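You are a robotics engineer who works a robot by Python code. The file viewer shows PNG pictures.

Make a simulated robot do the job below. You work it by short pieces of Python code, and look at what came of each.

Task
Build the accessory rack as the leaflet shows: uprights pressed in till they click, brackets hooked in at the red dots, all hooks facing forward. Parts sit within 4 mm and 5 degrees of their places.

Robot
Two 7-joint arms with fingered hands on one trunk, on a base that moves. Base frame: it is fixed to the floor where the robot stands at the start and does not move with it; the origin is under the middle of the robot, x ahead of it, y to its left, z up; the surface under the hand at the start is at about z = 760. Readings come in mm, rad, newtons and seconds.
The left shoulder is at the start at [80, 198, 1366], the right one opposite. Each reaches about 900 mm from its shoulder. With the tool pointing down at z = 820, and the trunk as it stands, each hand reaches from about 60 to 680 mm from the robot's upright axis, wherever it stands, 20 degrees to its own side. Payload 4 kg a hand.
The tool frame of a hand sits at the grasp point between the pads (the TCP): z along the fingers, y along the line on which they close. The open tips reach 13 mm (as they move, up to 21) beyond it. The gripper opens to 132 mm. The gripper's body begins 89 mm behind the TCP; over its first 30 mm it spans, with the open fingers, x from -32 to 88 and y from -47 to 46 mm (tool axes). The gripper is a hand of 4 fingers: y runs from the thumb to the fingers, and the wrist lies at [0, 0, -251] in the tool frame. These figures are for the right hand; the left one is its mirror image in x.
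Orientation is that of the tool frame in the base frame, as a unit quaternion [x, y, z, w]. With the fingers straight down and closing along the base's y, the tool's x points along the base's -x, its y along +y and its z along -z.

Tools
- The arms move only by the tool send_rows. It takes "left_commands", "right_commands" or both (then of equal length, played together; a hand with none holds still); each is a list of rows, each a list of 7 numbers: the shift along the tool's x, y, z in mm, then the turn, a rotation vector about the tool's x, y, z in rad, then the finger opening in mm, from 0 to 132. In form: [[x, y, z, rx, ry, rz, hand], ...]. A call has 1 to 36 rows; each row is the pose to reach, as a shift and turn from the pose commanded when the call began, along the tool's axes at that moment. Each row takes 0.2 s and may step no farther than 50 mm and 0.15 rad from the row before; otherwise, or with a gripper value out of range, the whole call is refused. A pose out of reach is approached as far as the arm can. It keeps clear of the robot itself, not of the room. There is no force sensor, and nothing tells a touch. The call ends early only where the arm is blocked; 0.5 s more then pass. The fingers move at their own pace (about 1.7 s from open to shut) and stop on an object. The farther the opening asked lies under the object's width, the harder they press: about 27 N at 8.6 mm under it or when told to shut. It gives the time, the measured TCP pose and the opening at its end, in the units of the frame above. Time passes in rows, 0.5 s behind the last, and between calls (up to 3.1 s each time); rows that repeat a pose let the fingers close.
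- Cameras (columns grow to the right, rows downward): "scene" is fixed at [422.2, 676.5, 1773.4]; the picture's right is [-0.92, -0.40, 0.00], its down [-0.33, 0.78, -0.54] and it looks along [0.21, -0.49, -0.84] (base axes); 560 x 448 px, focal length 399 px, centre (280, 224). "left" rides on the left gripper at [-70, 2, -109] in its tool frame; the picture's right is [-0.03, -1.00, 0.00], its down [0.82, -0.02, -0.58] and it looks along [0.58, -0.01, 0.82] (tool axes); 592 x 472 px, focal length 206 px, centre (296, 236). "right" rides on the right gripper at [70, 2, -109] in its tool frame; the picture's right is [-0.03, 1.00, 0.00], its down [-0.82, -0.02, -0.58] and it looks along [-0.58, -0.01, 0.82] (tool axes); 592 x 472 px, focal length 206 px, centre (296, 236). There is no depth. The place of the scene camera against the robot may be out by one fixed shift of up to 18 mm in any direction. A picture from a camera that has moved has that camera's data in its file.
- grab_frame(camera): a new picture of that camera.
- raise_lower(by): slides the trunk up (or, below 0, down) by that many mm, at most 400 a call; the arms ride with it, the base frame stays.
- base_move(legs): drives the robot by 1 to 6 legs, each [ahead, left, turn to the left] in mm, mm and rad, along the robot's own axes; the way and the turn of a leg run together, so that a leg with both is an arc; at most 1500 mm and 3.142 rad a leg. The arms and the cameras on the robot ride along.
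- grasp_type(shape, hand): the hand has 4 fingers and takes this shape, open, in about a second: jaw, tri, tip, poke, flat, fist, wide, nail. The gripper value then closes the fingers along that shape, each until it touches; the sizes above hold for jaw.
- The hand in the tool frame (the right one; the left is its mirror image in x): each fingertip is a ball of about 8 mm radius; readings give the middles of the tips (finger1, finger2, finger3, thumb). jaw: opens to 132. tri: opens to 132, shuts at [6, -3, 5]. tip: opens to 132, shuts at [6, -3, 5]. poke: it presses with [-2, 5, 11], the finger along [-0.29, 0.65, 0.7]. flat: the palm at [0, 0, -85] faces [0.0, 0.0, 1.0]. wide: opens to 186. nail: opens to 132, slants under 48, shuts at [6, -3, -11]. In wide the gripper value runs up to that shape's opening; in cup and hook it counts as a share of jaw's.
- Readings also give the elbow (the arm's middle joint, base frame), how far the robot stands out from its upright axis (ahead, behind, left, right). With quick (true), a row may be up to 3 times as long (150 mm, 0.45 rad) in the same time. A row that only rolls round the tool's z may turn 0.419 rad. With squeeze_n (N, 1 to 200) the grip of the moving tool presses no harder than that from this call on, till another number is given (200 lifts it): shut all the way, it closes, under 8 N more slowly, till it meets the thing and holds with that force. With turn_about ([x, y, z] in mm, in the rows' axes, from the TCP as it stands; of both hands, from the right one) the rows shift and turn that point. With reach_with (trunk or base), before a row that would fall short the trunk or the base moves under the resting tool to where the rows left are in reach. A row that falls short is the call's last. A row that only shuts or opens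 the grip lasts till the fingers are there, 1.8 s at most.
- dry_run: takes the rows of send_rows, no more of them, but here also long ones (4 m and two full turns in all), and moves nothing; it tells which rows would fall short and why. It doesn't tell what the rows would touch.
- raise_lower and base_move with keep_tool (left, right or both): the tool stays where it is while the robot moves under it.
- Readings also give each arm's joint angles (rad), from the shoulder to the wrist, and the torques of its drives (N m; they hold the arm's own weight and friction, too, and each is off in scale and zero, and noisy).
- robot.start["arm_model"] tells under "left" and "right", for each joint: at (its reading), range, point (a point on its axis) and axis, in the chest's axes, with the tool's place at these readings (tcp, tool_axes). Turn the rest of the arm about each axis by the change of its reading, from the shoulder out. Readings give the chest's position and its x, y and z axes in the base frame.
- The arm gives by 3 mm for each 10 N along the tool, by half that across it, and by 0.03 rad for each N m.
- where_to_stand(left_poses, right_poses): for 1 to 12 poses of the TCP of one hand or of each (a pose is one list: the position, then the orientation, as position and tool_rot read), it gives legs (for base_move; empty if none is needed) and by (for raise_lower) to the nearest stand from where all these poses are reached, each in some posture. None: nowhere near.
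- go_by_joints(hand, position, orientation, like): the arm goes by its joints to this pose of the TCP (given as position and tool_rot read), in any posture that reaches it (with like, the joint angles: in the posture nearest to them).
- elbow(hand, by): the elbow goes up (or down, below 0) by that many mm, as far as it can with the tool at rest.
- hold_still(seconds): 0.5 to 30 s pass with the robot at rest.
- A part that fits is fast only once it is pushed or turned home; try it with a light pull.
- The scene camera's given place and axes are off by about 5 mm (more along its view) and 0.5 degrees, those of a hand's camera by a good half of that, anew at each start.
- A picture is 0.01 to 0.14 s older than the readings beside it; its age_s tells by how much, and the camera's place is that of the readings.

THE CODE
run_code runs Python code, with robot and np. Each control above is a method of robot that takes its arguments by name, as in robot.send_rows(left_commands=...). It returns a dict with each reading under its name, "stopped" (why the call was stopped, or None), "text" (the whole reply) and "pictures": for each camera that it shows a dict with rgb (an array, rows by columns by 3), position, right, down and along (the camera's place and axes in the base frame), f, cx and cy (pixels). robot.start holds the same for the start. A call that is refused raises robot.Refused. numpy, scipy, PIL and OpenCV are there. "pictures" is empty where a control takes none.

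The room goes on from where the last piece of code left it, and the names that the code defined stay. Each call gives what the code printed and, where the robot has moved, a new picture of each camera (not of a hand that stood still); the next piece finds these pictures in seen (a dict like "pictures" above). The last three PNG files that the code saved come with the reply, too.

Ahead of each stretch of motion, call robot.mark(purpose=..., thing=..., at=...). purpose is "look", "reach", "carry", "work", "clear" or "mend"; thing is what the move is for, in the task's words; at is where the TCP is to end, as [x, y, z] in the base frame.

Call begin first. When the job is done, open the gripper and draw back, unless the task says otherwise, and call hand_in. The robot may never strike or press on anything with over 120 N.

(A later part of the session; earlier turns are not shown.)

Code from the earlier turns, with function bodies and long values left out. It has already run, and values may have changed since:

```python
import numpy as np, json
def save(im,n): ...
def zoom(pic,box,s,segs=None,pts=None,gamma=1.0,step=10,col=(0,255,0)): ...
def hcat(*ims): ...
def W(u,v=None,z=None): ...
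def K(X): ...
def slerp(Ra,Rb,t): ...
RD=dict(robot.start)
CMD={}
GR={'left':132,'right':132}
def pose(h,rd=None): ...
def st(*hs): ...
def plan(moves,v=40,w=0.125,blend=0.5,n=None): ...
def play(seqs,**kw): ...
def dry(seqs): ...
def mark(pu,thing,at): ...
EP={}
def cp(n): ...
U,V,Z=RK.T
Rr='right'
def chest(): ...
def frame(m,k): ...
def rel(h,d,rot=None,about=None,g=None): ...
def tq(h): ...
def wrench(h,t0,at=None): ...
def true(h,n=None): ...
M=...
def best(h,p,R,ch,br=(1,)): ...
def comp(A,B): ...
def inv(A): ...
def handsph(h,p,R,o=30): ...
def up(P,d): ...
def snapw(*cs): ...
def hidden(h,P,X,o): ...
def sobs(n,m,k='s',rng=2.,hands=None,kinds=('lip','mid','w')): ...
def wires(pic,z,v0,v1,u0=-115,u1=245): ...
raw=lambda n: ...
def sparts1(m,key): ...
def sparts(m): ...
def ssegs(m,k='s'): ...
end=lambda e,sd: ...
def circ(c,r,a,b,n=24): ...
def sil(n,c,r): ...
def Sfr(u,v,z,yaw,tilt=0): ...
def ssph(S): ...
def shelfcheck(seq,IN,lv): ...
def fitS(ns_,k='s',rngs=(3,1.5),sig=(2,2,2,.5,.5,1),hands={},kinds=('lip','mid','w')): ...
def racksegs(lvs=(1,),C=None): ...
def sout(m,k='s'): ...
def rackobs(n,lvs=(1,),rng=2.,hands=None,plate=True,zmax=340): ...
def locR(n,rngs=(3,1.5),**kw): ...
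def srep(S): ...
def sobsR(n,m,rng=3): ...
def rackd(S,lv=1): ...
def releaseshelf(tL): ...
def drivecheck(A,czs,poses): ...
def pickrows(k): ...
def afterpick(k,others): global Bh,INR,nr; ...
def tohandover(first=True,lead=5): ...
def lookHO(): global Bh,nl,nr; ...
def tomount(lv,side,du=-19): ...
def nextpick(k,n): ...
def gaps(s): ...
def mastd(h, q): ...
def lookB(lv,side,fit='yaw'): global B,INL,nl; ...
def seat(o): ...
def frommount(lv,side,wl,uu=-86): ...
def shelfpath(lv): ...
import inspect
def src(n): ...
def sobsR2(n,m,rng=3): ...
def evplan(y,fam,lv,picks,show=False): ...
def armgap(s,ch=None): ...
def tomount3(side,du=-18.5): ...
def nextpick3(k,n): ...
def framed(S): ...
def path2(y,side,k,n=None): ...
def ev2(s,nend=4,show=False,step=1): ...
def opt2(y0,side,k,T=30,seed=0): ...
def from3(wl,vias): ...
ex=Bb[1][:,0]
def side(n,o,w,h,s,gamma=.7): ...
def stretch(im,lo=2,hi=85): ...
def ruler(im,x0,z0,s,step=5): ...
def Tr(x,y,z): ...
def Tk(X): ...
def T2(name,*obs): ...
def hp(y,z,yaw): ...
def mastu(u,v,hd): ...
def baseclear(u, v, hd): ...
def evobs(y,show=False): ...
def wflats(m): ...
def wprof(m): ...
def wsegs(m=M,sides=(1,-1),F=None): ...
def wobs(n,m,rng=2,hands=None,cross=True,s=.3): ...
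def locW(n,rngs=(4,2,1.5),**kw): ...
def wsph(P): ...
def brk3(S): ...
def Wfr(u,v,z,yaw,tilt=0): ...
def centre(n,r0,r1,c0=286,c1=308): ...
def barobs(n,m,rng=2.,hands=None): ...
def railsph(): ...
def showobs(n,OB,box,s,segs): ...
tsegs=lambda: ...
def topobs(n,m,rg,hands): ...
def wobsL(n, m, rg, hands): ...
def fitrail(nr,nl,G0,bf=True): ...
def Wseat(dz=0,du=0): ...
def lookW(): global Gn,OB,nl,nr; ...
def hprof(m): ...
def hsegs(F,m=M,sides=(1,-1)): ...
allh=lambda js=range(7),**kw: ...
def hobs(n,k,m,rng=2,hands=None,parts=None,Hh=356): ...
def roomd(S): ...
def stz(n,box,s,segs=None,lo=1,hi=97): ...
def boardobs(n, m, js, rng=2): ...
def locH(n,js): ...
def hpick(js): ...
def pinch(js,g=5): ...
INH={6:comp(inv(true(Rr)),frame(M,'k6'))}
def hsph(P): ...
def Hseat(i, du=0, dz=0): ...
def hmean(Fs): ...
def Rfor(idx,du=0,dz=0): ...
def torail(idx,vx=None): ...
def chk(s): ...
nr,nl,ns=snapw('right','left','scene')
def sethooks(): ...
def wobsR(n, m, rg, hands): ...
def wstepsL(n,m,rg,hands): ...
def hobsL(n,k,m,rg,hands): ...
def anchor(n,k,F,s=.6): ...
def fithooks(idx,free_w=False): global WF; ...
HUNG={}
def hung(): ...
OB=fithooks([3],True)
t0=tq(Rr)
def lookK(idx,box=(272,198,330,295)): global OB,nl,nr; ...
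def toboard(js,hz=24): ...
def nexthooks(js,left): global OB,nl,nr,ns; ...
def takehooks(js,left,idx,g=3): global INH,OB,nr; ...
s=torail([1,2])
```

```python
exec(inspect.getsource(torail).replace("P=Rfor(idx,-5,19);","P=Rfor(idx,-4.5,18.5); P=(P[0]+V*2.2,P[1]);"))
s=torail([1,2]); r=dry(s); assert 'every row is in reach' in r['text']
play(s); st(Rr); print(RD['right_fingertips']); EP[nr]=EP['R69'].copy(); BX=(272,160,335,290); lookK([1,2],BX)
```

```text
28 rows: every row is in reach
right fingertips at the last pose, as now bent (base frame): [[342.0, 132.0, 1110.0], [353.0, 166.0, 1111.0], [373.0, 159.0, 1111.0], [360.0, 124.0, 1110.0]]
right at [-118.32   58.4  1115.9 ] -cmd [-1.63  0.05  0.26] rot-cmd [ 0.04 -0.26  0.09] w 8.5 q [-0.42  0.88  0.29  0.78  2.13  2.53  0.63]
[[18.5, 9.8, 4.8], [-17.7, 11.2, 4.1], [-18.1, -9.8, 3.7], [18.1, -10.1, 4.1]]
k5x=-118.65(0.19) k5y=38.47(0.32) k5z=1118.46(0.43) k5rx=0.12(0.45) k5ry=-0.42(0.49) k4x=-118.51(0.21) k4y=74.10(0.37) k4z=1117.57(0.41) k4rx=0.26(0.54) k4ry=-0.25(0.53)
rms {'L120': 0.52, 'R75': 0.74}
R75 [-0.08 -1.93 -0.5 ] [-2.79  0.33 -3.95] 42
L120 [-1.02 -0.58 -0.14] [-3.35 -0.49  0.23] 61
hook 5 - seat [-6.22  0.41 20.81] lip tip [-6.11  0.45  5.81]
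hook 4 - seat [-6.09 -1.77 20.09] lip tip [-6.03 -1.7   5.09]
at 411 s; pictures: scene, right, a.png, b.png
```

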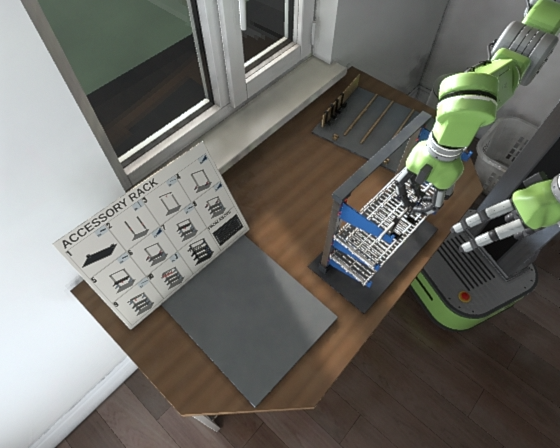

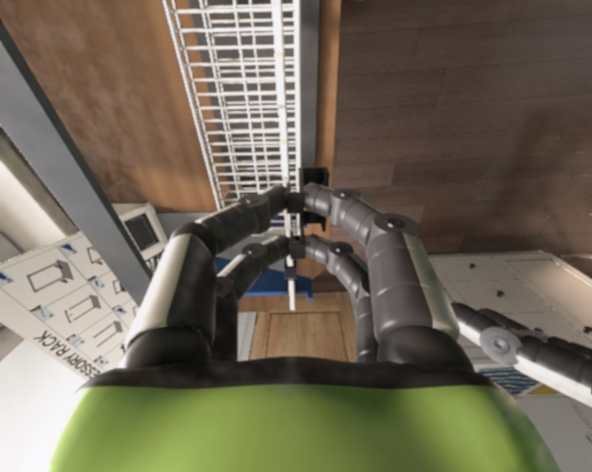

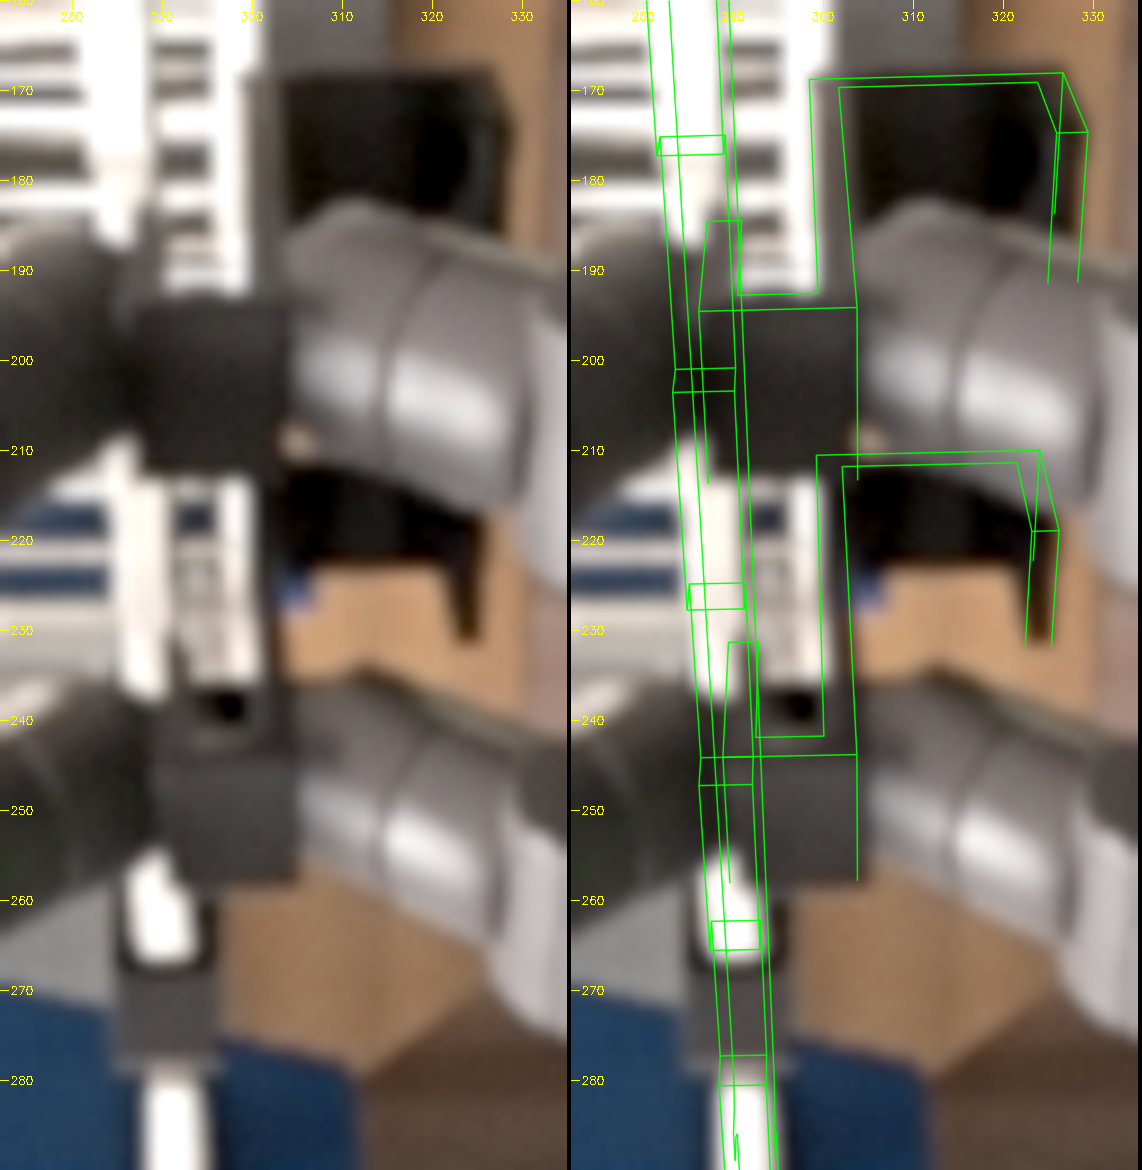

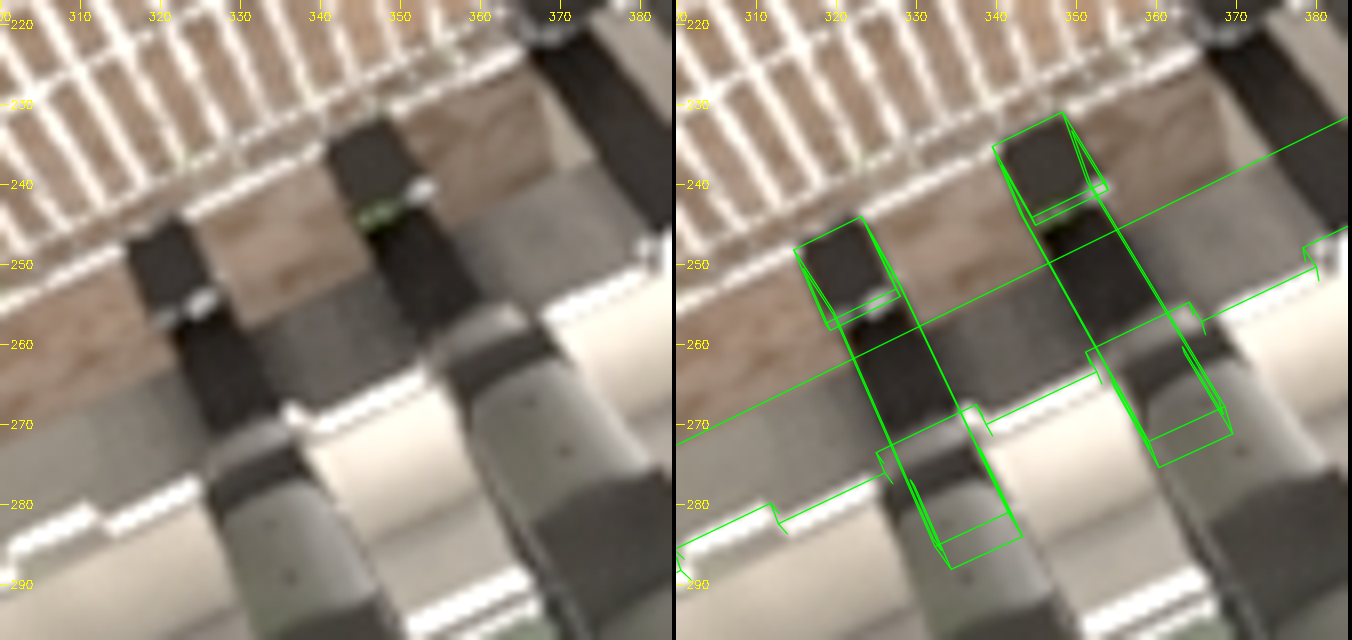

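```python
def offs(idx): return np.mean([K(frame(M,'k%d'%j)[0])-K(Hseat(i)[0]) for j,i in zip(INH,idx)],0)
def closein(idx,bu=-.3,bv=0.):
    global t0
    o=offs(idx); d=np.array([-o[0]+bu,-o[1]+bv,17.3-o[2]]); print(d.round(1)); t0=tq(Rr); mark('work','hook',Rfor(idx)[0])
    play({Rr:[(*rel(Rr,d*t)[:2],GR[Rr]) for t in([.28,.6,.25],[.75,1,.75],[1,1,1])]}); st(Rr); print(wrench(Rr,t0)); lookK(idx,BX)
closein([1,2],bu=-.1,bv=-.2)
```

```text
[ 6.1  0.5 -3.1]
right at [-113.14   58.8  1113.1 ] -cmd [-2.51 -0.03  0.61] rot-cmd [-0.05 -0.2   0.02] w 8.6 q [-0.41  0.88  0.28  0.78  2.15  2.51  0.63]
(array([-0.07,  1.49, -0.81]), array([ 0.02, -0.07, -0.02]))
k5x=-112.47(0.18) k5y=39.37(0.32) k5z=1115.00(0.43) k5rx=0.03(0.45) k5ry=-0.49(0.49) k4x=-112.33(0.21) k4y=75.08(0.37) k4z=1113.96(0.39) k4rx=0.17(0.53) k4ry=-0.34(0.53)
rms {'L121': 0.47, 'R76': 0.98}
R76 [-0.18 -0.77 -0.74] [-2.89 -1.69 -3.16] 44
L121 [-0.87 -1.17 -0.97] [-4.27 -2.16 -1.08] 63
hook 5 - seat [-0.03  1.32 17.36] lip tip [0.1  1.33 2.36]
hook 4 - seat [ 0.09 -0.79 16.47] lip tip [ 0.17 -0.75  1.47]
at 413 s; pictures: scene, right, a.png, b.png
```

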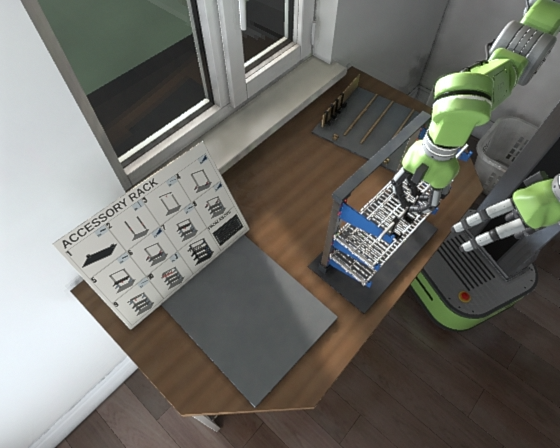

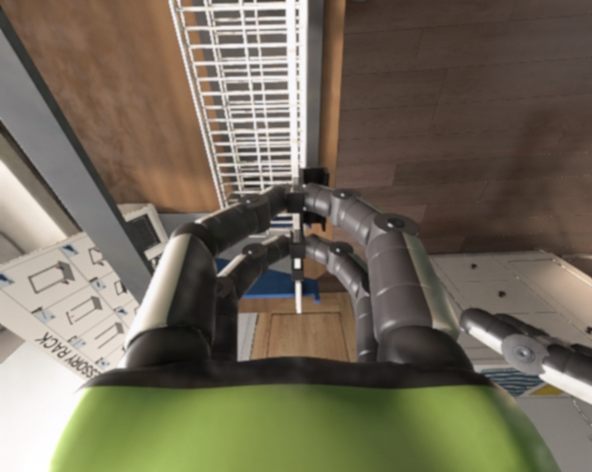

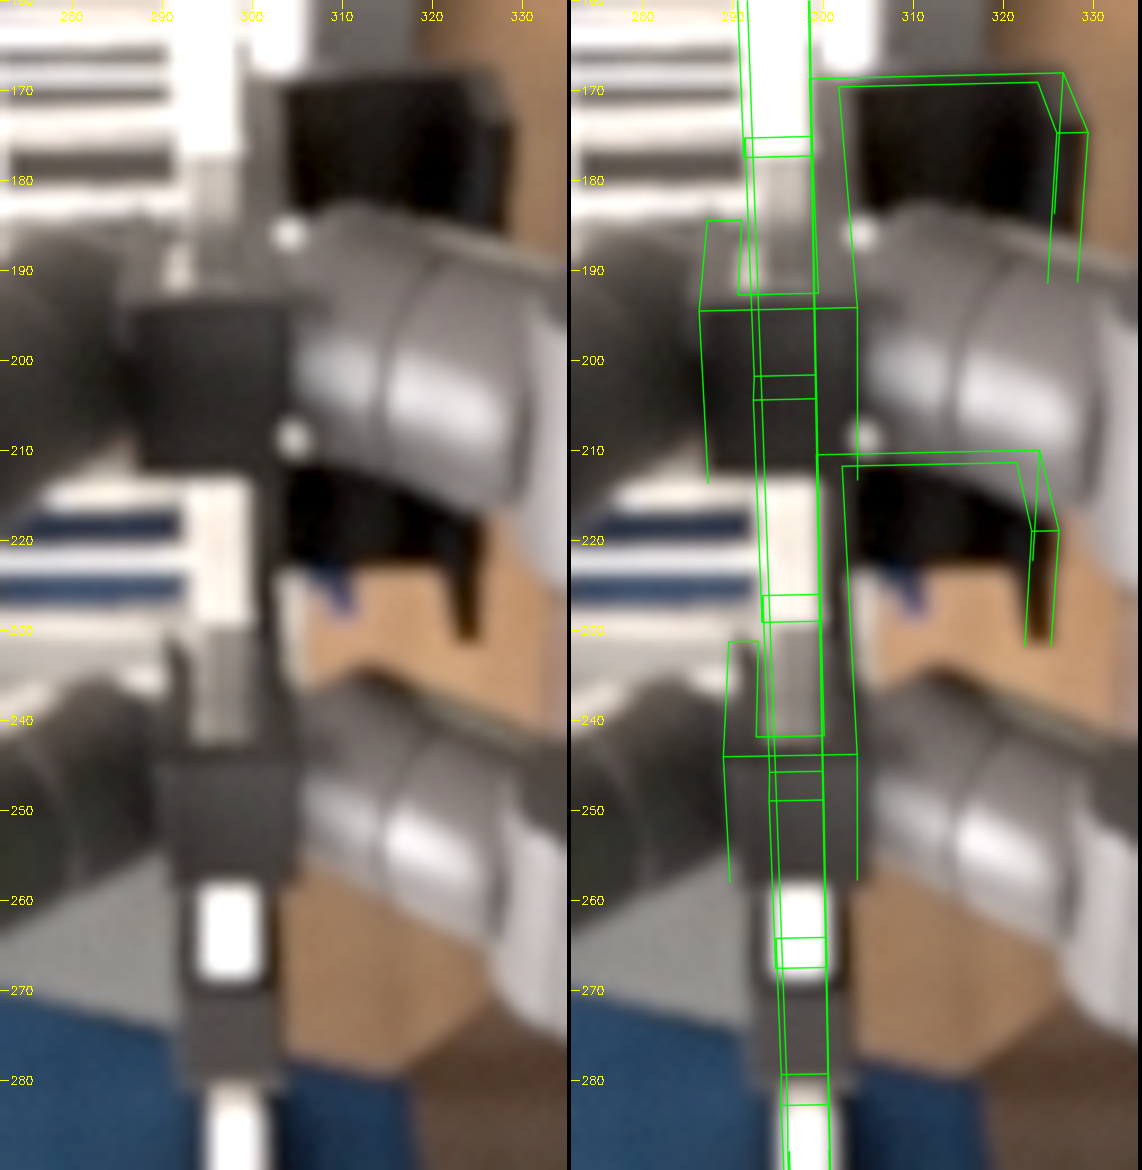

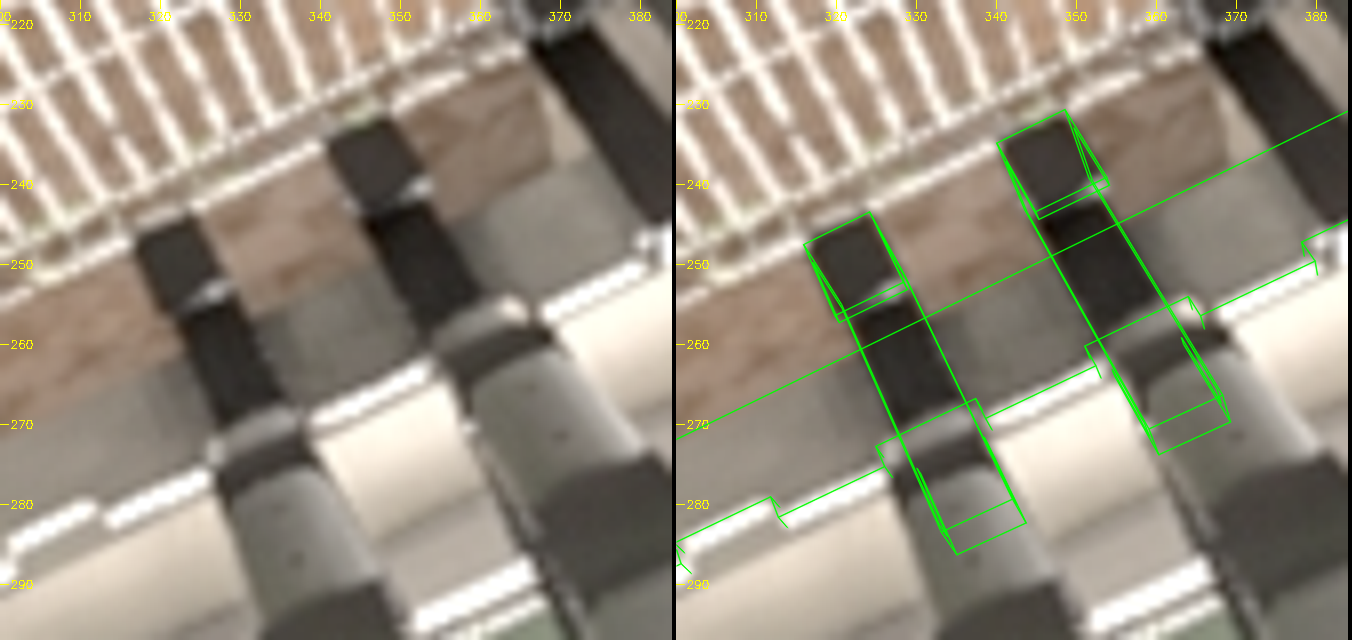

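```python
def hang(idx,bv=-.4):
    o=offs(idx); dz=-o[2]-1.6; dv=-o[1]+bv; du=-o[0]
    play({Rr:[(*rel(Rr,d)[:2],GR[Rr]) for d in([du+.4,dv*.5,dz*.14],[du+.5,dv,dz*.39],[du+.3,dv,dz*.7],[du,dv,dz*.92],[du,dv,dz])]}); st(Rr); print(wrench(Rr,t0)); lookK(idx,BX)
hang([1,2])
```

```text
right at [-112.01   57.73 1095.  ] -cmd [-1.35 -0.44  1.03] rot-cmd [ 0.13 -0.33  0.09] w 8.6 q [-0.41  0.87  0.24  0.8   2.19  2.45  0.68]
(array([ 1.64,  1.47, -4.38]), array([-0.11,  0.06, -0.01]))
k5x=-112.09(0.18) k5y=38.98(0.30) k5z=1097.98(0.45) k5rx=0.58(0.45) k5ry=-0.51(0.49) k4x=-111.95(0.21) k4y=74.21(0.38) k4z=1097.79(0.43) k4rx=0.38(0.55) k4ry=-0.38(0.53)
rms {'L122': 0.61, 'R77': 0.75}
R77 [ 0.18 -1.04 -0.39] [-1.89 -0.24 -3.97] 46
L122 [-0.58 -0.54 -0.64] [-3.88 -1.33 -1.95] 59
hook 5 - seat [0.34 0.92 0.33] lip tip [  0.48   1.08 -14.66]
hook 4 - seat [ 0.46 -1.65  0.3 ] lip tip [  0.56  -1.55 -14.7 ]
at 414 s; pictures: scene, right, a.png, b.png
```

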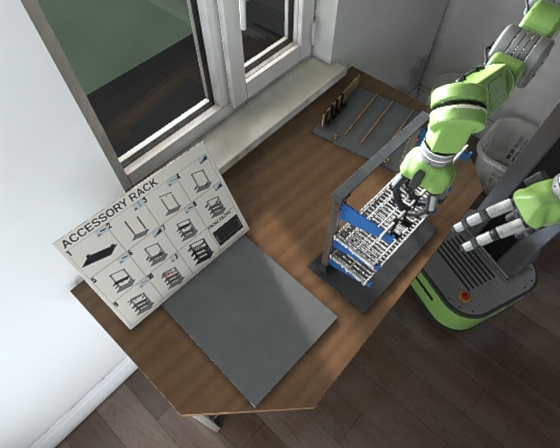

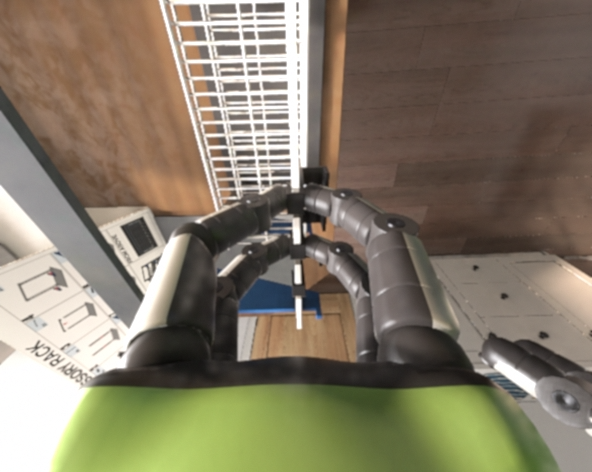

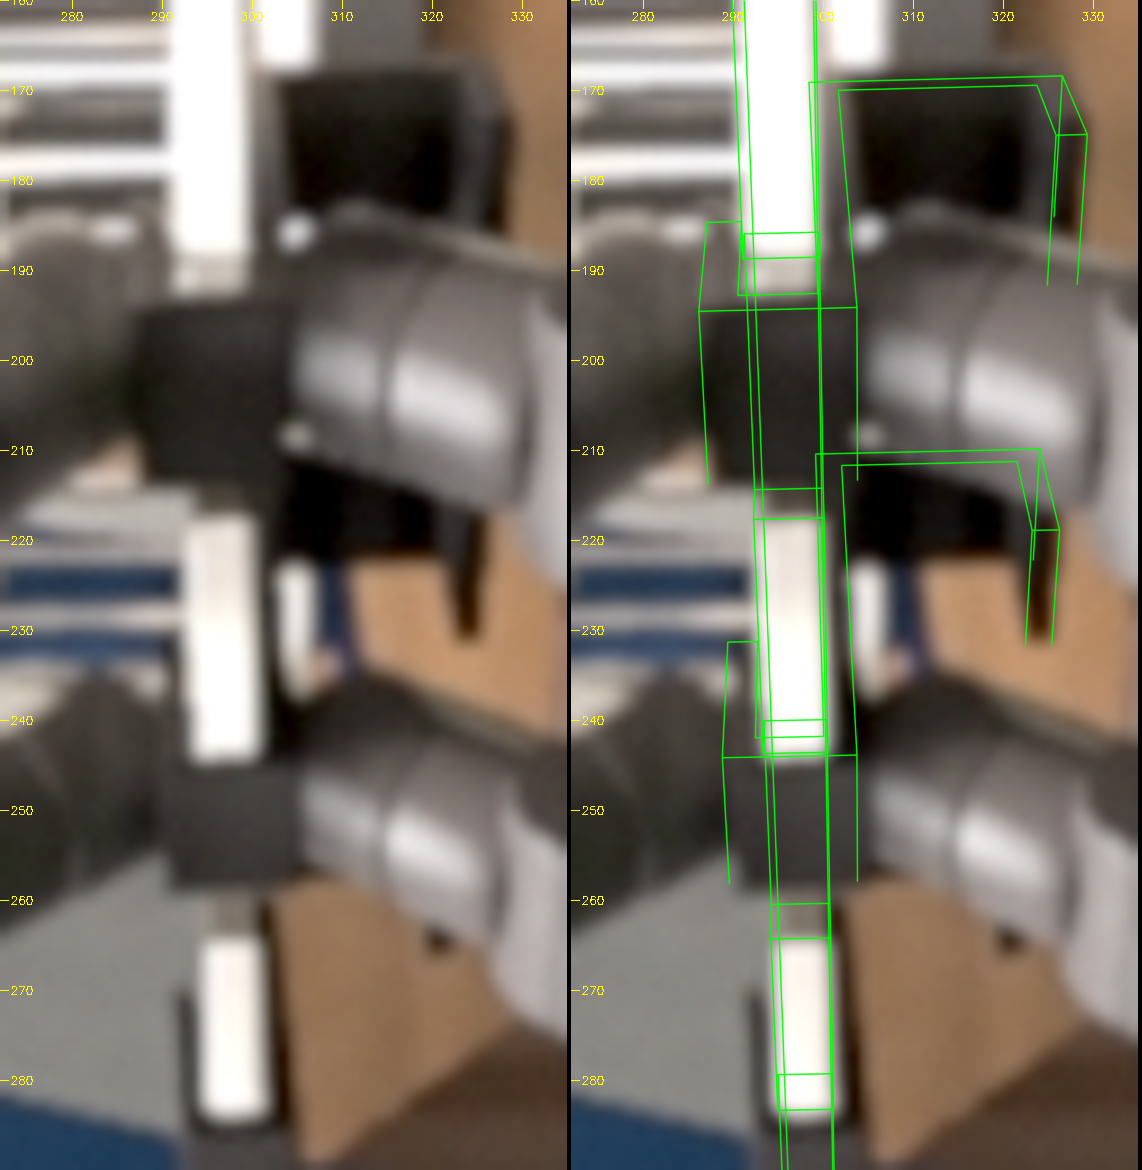

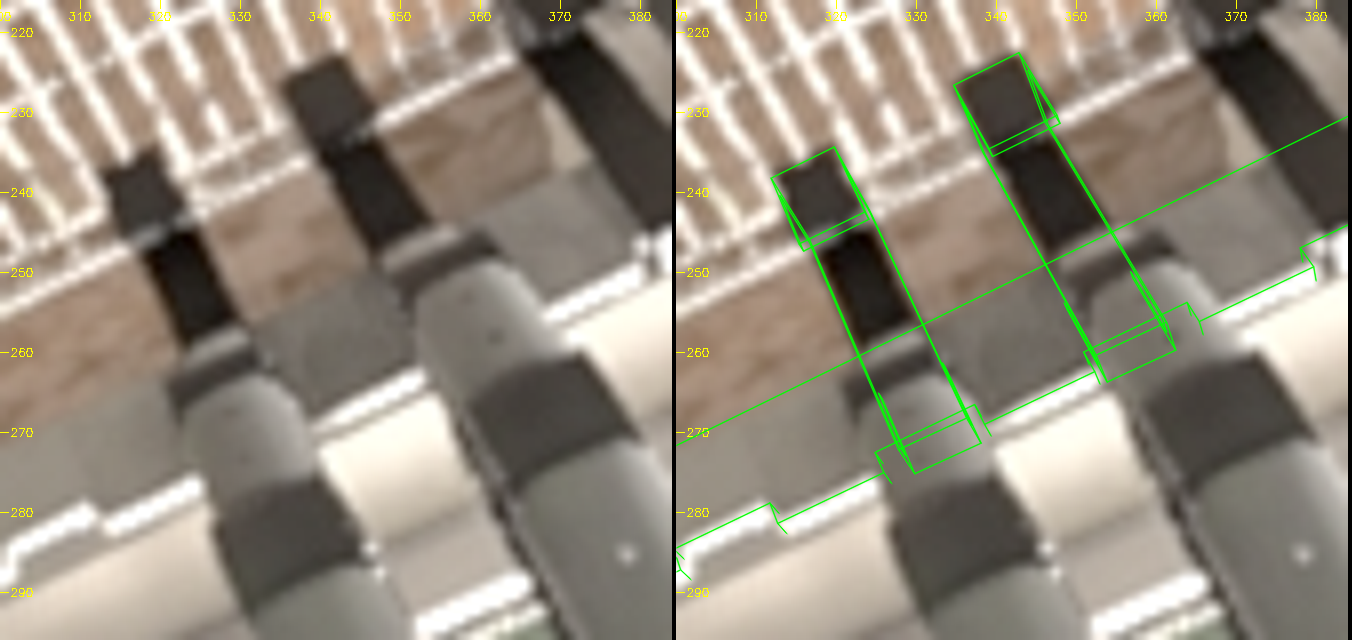

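```python
nexthooks([3,2],range(4))
```

```text
25 rows: every row is in reach
right fingertips at the last pose, as now bent (base frame): [[670.0, -437.0, 845.0], [675.0, -401.0, 846.0], [695.0, -405.0, 846.0], [690.0, -441.0, 846.0]]
margin 0.27 frame 26
right at [ 381.94 -362.16  850.4 ] -cmd [-0.12  0.88  1.8 ] rot-cmd [-0.17 -0.3  -0.22] w 20.5 q [ 0.84  0.31  0.52  0.58  2.63  1.68 -0.31]
R78 shift [ 1.02  0.32 -0.02] rot [ 0.81 -0.18  4.33] sd [0.44 0.41 0.56 2.48 2.92 1.59] rms 1.15 n 12
[ 325.91 -127.83  849.77] [ 324.7  -129.88  824.6 ]
at 421 s; pictures: scene, right, a.png, b.png
```

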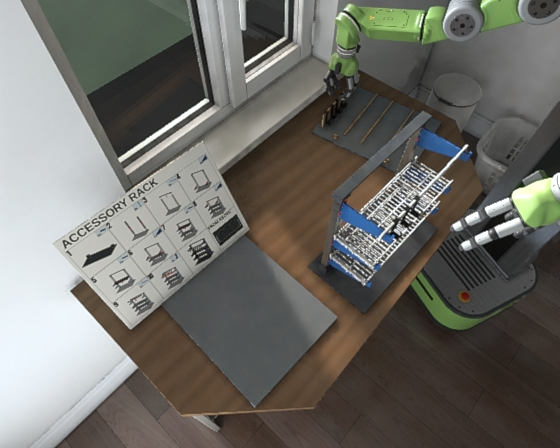

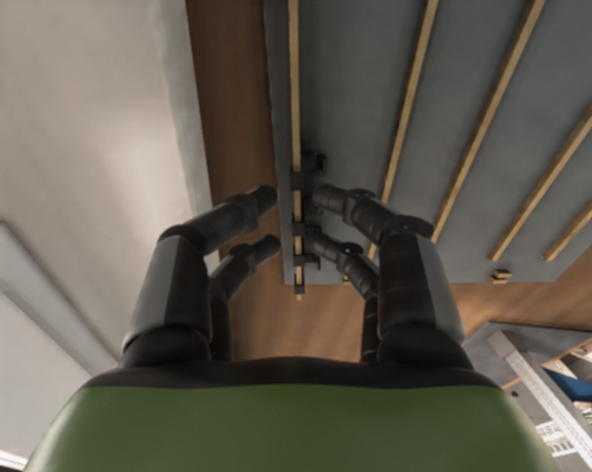

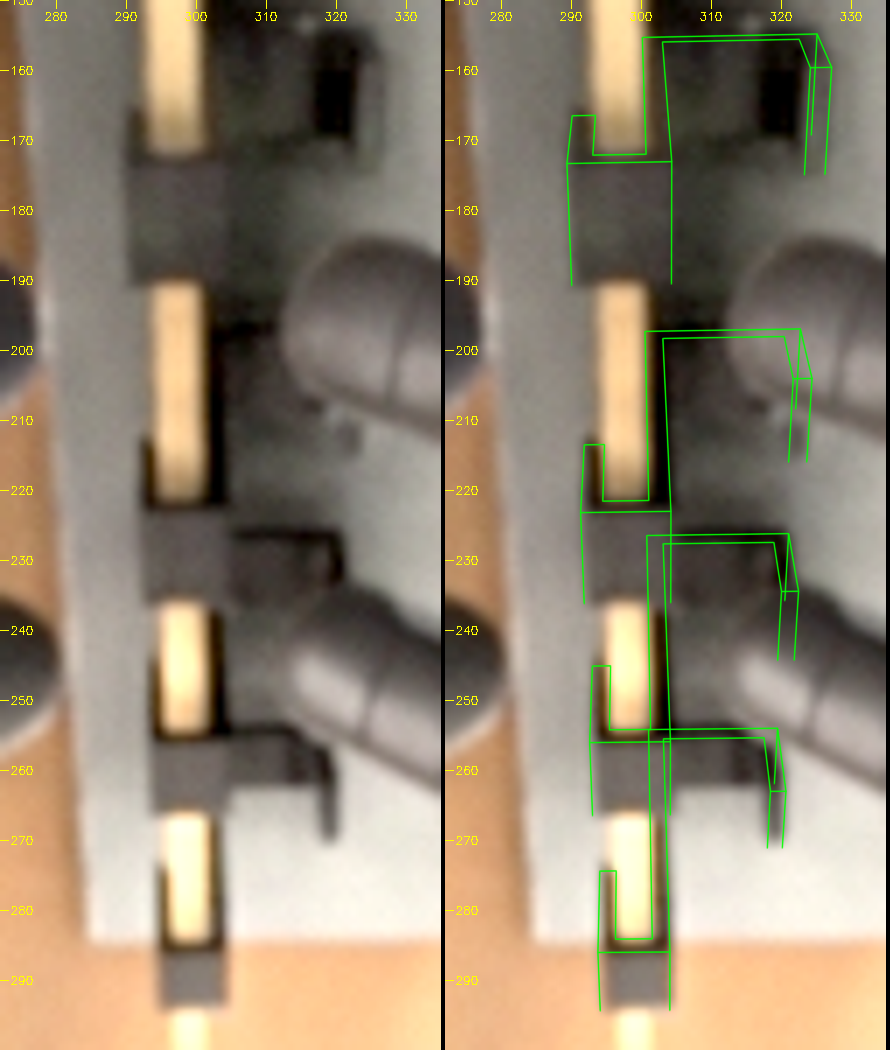

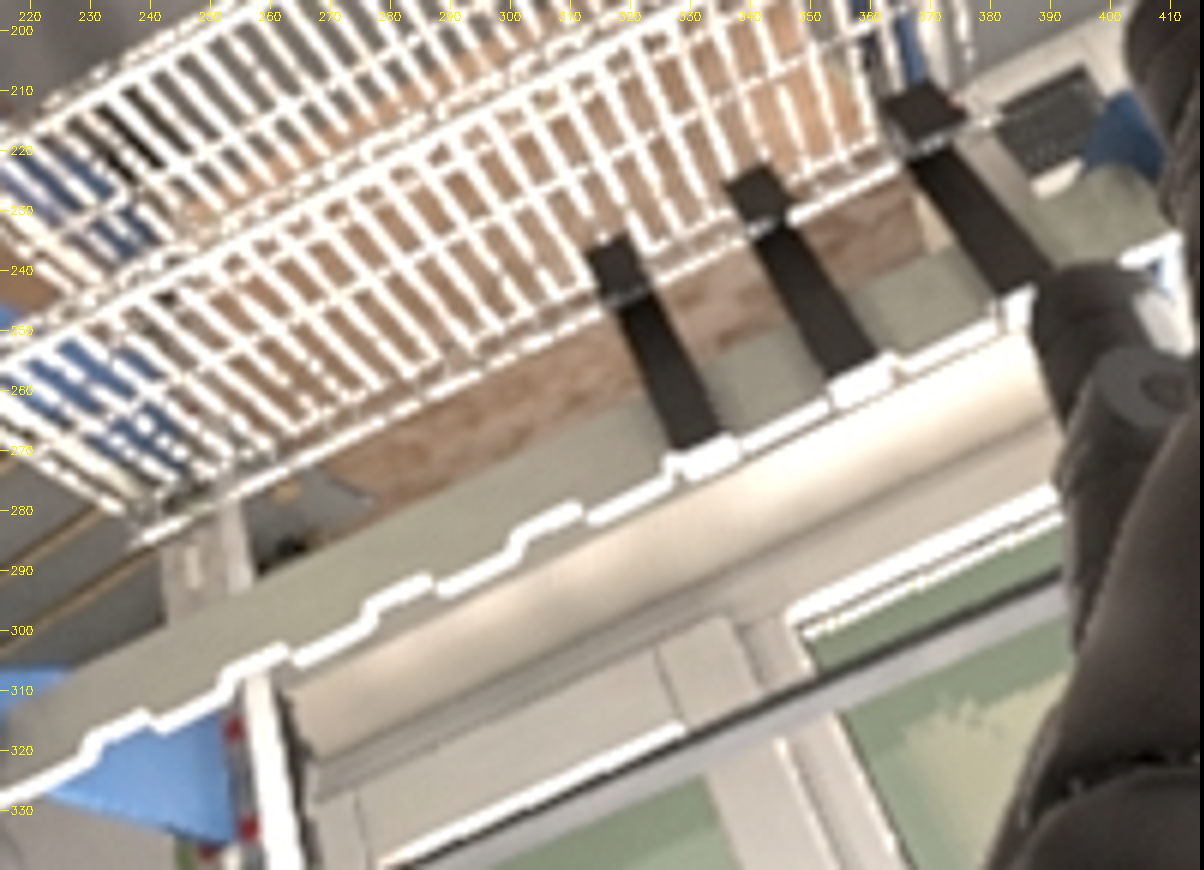

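```python
takehooks([3,2],range(4),[-1,0])
for vx in(25,5): s=torail([-1,0],vx); r=dry(s); chk(s)
```

```text
right at [ 381.33 -365.15  823.8 ] -cmd [0.11 0.12 0.37] rot-cmd [-0.09 -0.07  0.24] w 9.6 q [ 0.85  0.38  0.42  0.53  2.68  1.58 -0.29]
[[18.1, 9.7, 3.7], [-17.2, 10.5, 3.3], [-17.6, -9.7, 4.3], [18.5, -10.3, 4.0]]
R79 shift [ 1.36 -1.16  0.48] rot [3.08 0.27 1.74] sd [0.38 0.36 0.55 2.42 2.94 1.48] rms 1.68 n 12
[ 324.5  -132.26  825.25]
Traceback (most recent call last):
  File "code281", line 1, in <module>
    takehooks([3,2],range(4),[-1,0])
    ~~~~~~~~~^^^^^^^^^^^^^^^^^^^^^^^
  File "code276", line 5, in takehooks
    ft=np.array(RD['right_fingertips']); assert abs(Tk(true(Rr)[0])[2]-824.6)<3 and min(ft[0,1]-ft[3,1],ft[1,1]-ft[2,1])>20.5
                                                ^^^^^^^^^^^^^^^^^^^^^^^^^^^^^^^^^^^^^^^^^^^^^^^^^^^^^^^^^^^^^^^^^^^^^^^^^^^^^
AssertionError
at 424 s; pictures: scene, right
```

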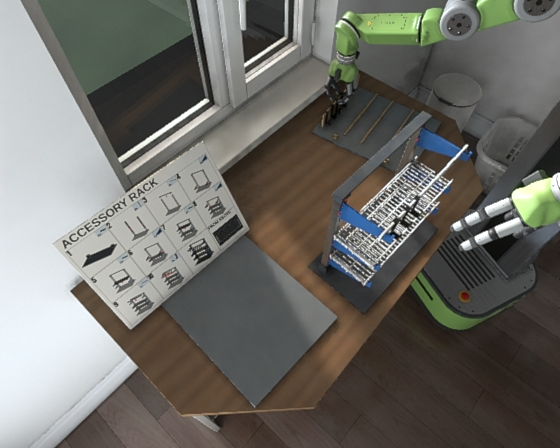

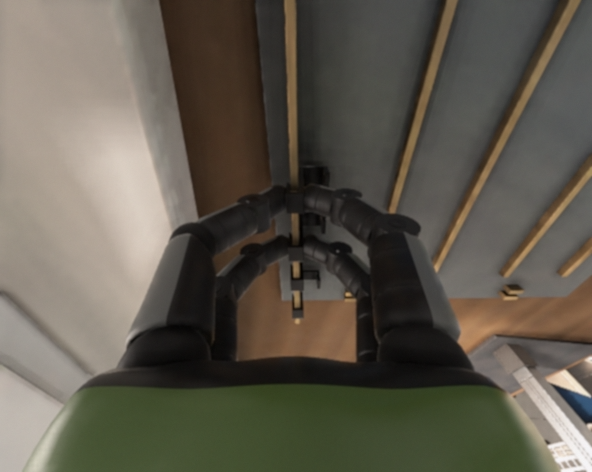

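```python
js=[3,2]; save(hcat(stz(nr,(266,160,332,275),9),stz(nr,(266,160,332,275),9,allh(js,sides=(-1,)))),'a.png'); print({j:I[0].round(1) for j,I in INH.items()})
```

```text
{3: array([16.9, -0.1, -0.2]), 2: array([-21.6,  -0.3,  -0.1])}
at 424 s; pictures: a.png
```

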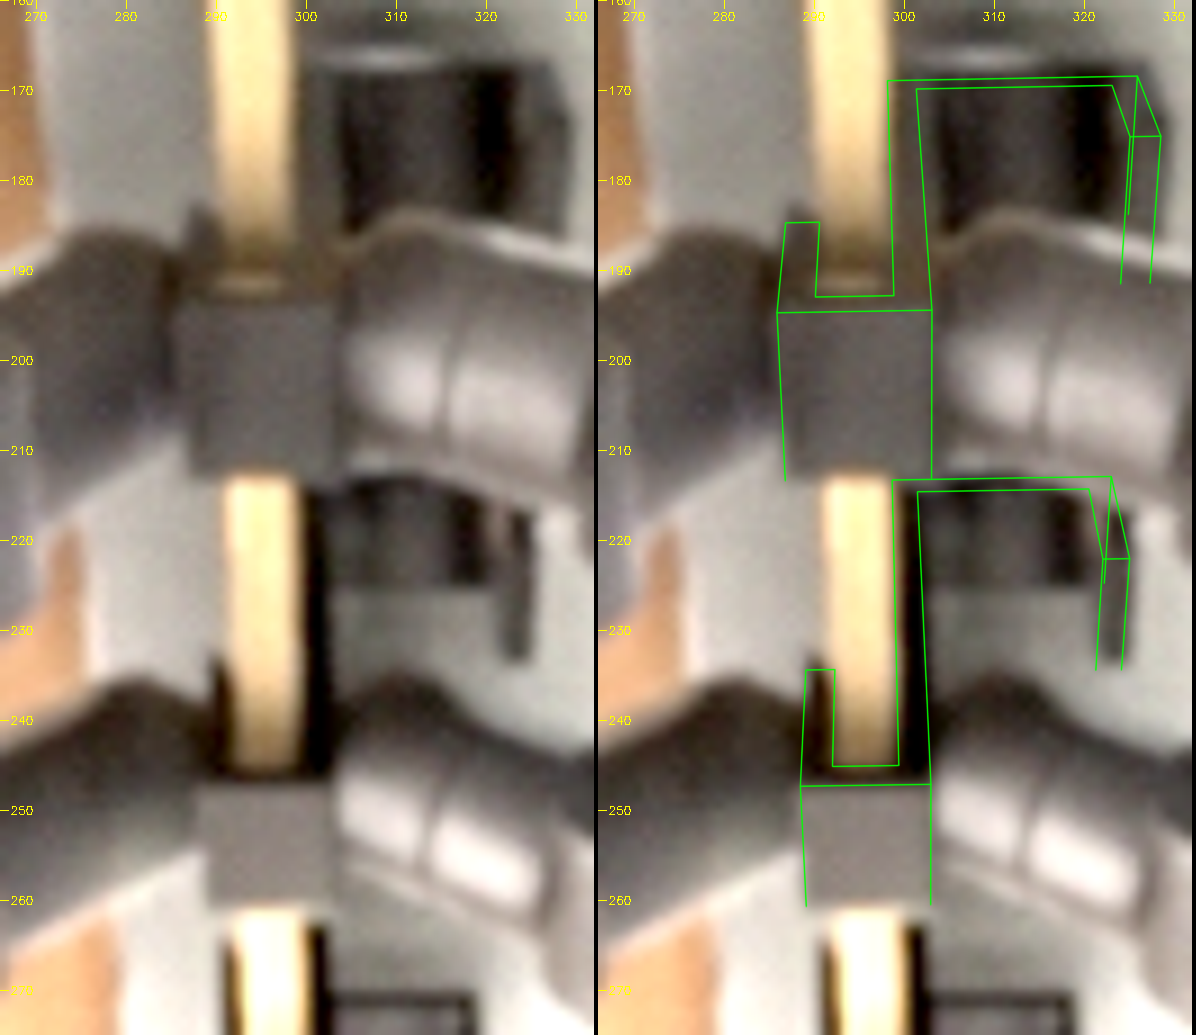

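```python
idx=[-1,0]; mark('carry','hook',Rfor(idx)[0]); a=CMD[Rr]
play({Rr:[(a[0]+Z*d-ex*e,a[1],3) for d,e in((3,0),(10,0),(20,0),(34,1.5))]}); st(Rr); print(RD['right_fingertips'])
nr,=snapw('right'); sethooks()
save(hcat(stz(nr,(266,160,332,275),8),stz(nr,(266,160,332,275),8,allh(js,sides=(-1,)))),'a.png')
for vx in(5,25): s=torail(idx,vx); r=dry(s); chk(s)
```

```text
right at [ 379.73 -365.73  859.3 ] -cmd [-0.01 -0.2   1.87] rot-cmd [-0.09 -0.07  0.24] w 9.7 q [ 0.85  0.27  0.57  0.6   2.61  1.74 -0.35]
[[18.1, 9.7, 3.7], [-17.2, 10.5, 3.3], [-17.6, -9.7, 4.3], [18.5, -10.3, 4.0]]
25 rows: every row is in reach
right fingertips at the last pose, as now bent (base frame): [[315.0, 60.0, 1112.0], [328.0, 94.0, 1112.0], [346.0, 87.0, 1112.0], [334.0, 52.0, 1112.0]]
margin [0.35, 0.41, 0.51, 0.53, 0.53, 0.53, 0.53, 0.42, 0.42, 0.34, 0.3, 0.3, 0.3, 0.26, 0.21, 0.18, 0.16, 0.15, 0.15, 0.15, 0.15, 0.19, 0.31, 0.31, 0.33]
hook-frame [380, 368, 344, 318, 292, 267, 243, 221, 201, 183, 166, 147, 128, 107, 82, 56, 32, 25, 25, 43, 73, 104, 105, 101, 100]
hook-rail [124, 92, 61, 38, 27, 7, 3, 1]
left [245, 240, 206, 171, 137, 108, 84, 77, 80, 82] room 61
26 rows: every row is in reach
right fingertips at the last pose, as now bent (base frame): [[315.0, 60.0, 1112.0], [328.0, 94.0, 1112.0], [346.0, 87.0, 1112.0], [334.0, 52.0, 1112.0]]
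margin [0.35, 0.4, 0.51, 0.53, 0.53, 0.53, 0.53, 0.48, 0.42, 0.42, 0.37, 0.34, 0.3, 0.3, 0.28, 0.25, 0.24, 0.23, 0.22, 0.21, 0.2, 0.19, 0.2, 0.31, 0.31, 0.33]
hook-frame [380, 369, 345, 319, 294, 270, 247, 225, 206, 190, 174, 157, 138, 119, 97, 73, 47, 27, 25, 27, 50, 78, 106, 105, 101, 100]
hook-rail [114, 82, 55, 36, 26, 7, 3, 1]
left [245, 223, 189, 155, 124, 99, 82, 77, 80, 82] room 61
at 425 s; pictures: scene, right, a.png
```

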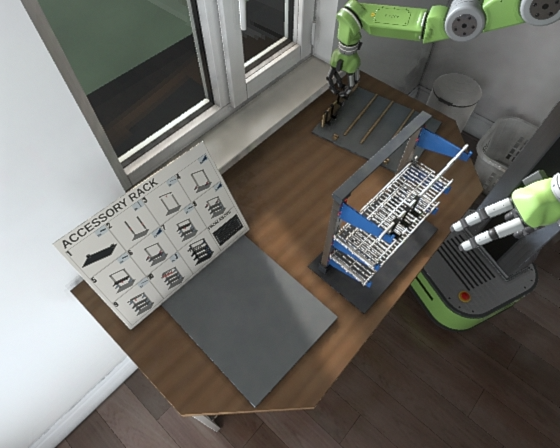

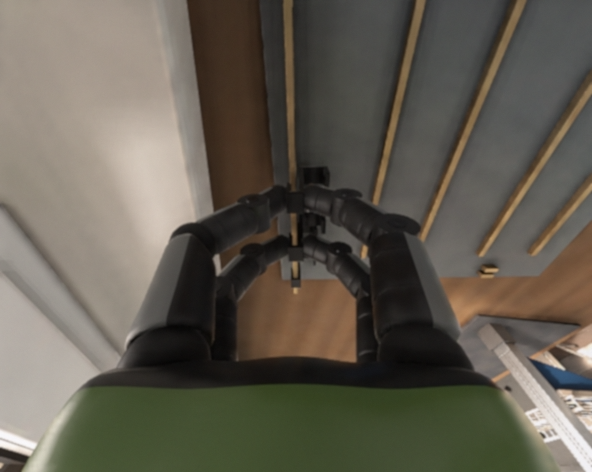

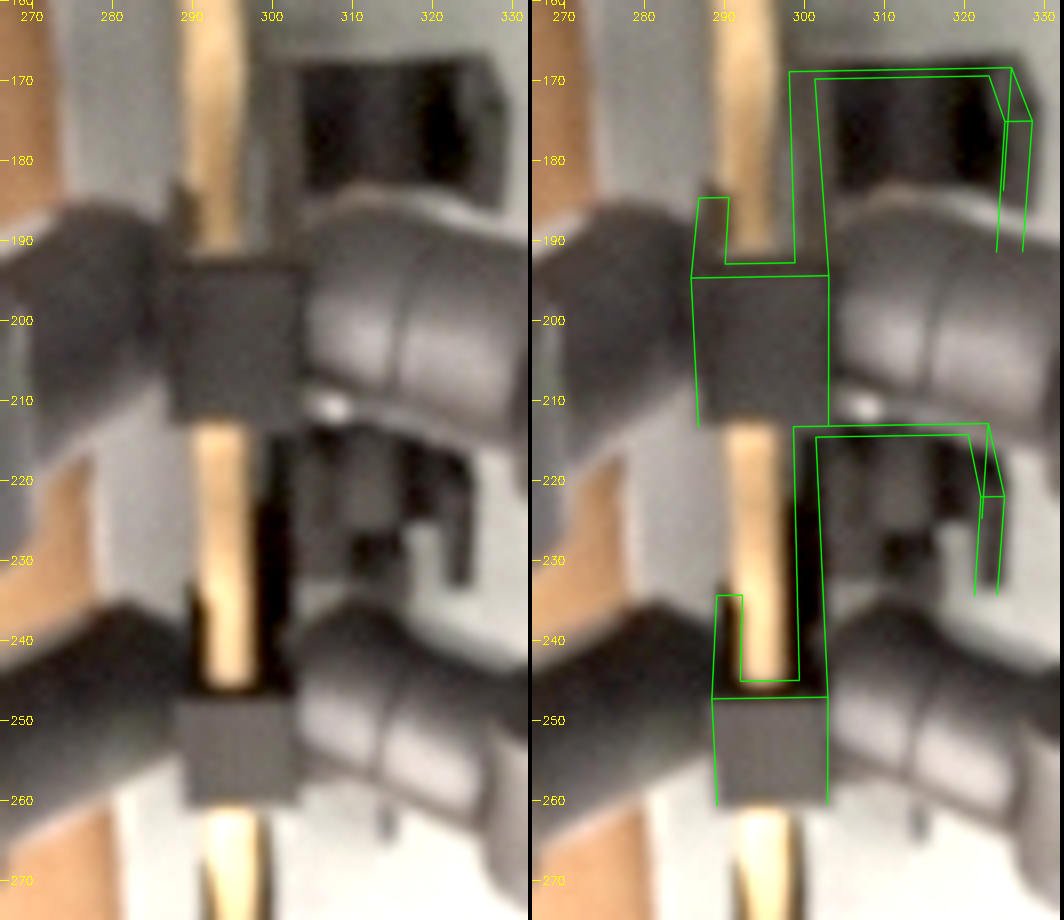

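```python
play(s); st(Rr); EP[nr]=EP['R75'].copy(); lookK(idx,BX)
```

```text
right at [-117.63  -18.51 1115.6 ] -cmd [-0.46  0.32 -0.64] rot-cmd [-0.03 -0.12  0.01] w 9.7 q [-0.42  0.31  1.14  0.5   2.14  2.53  0.63]
k3x=-117.62(0.18) k3y=-37.56(0.36) k3z=1118.78(0.44) k3rx=-0.11(0.49) k3ry=-0.01(0.48) k2x=-117.51(0.21) k2y=0.35(0.38) k2z=1118.25(0.39) k2rx=0.45(0.55) k2ry=-0.11(0.53)
rms {'L124': 0.61, 'R81': 1.15}
R81 [ 0.26 -1.59 -0.95] [ 0.06  2.29 -2.54] 50
L124 [-1.19 -0.94 -0.6 ] [-3.38 -0.51 -1.63] 54
hook 3 - seat [-5.15  0.   20.8 ] lip tip [-5.15 -0.03  5.8 ]
hook 2 - seat [-5.06  0.11 20.44] lip tip [-5.03  0.22  5.44]
at 431 s; pictures: scene, right, a.png, b.png
```

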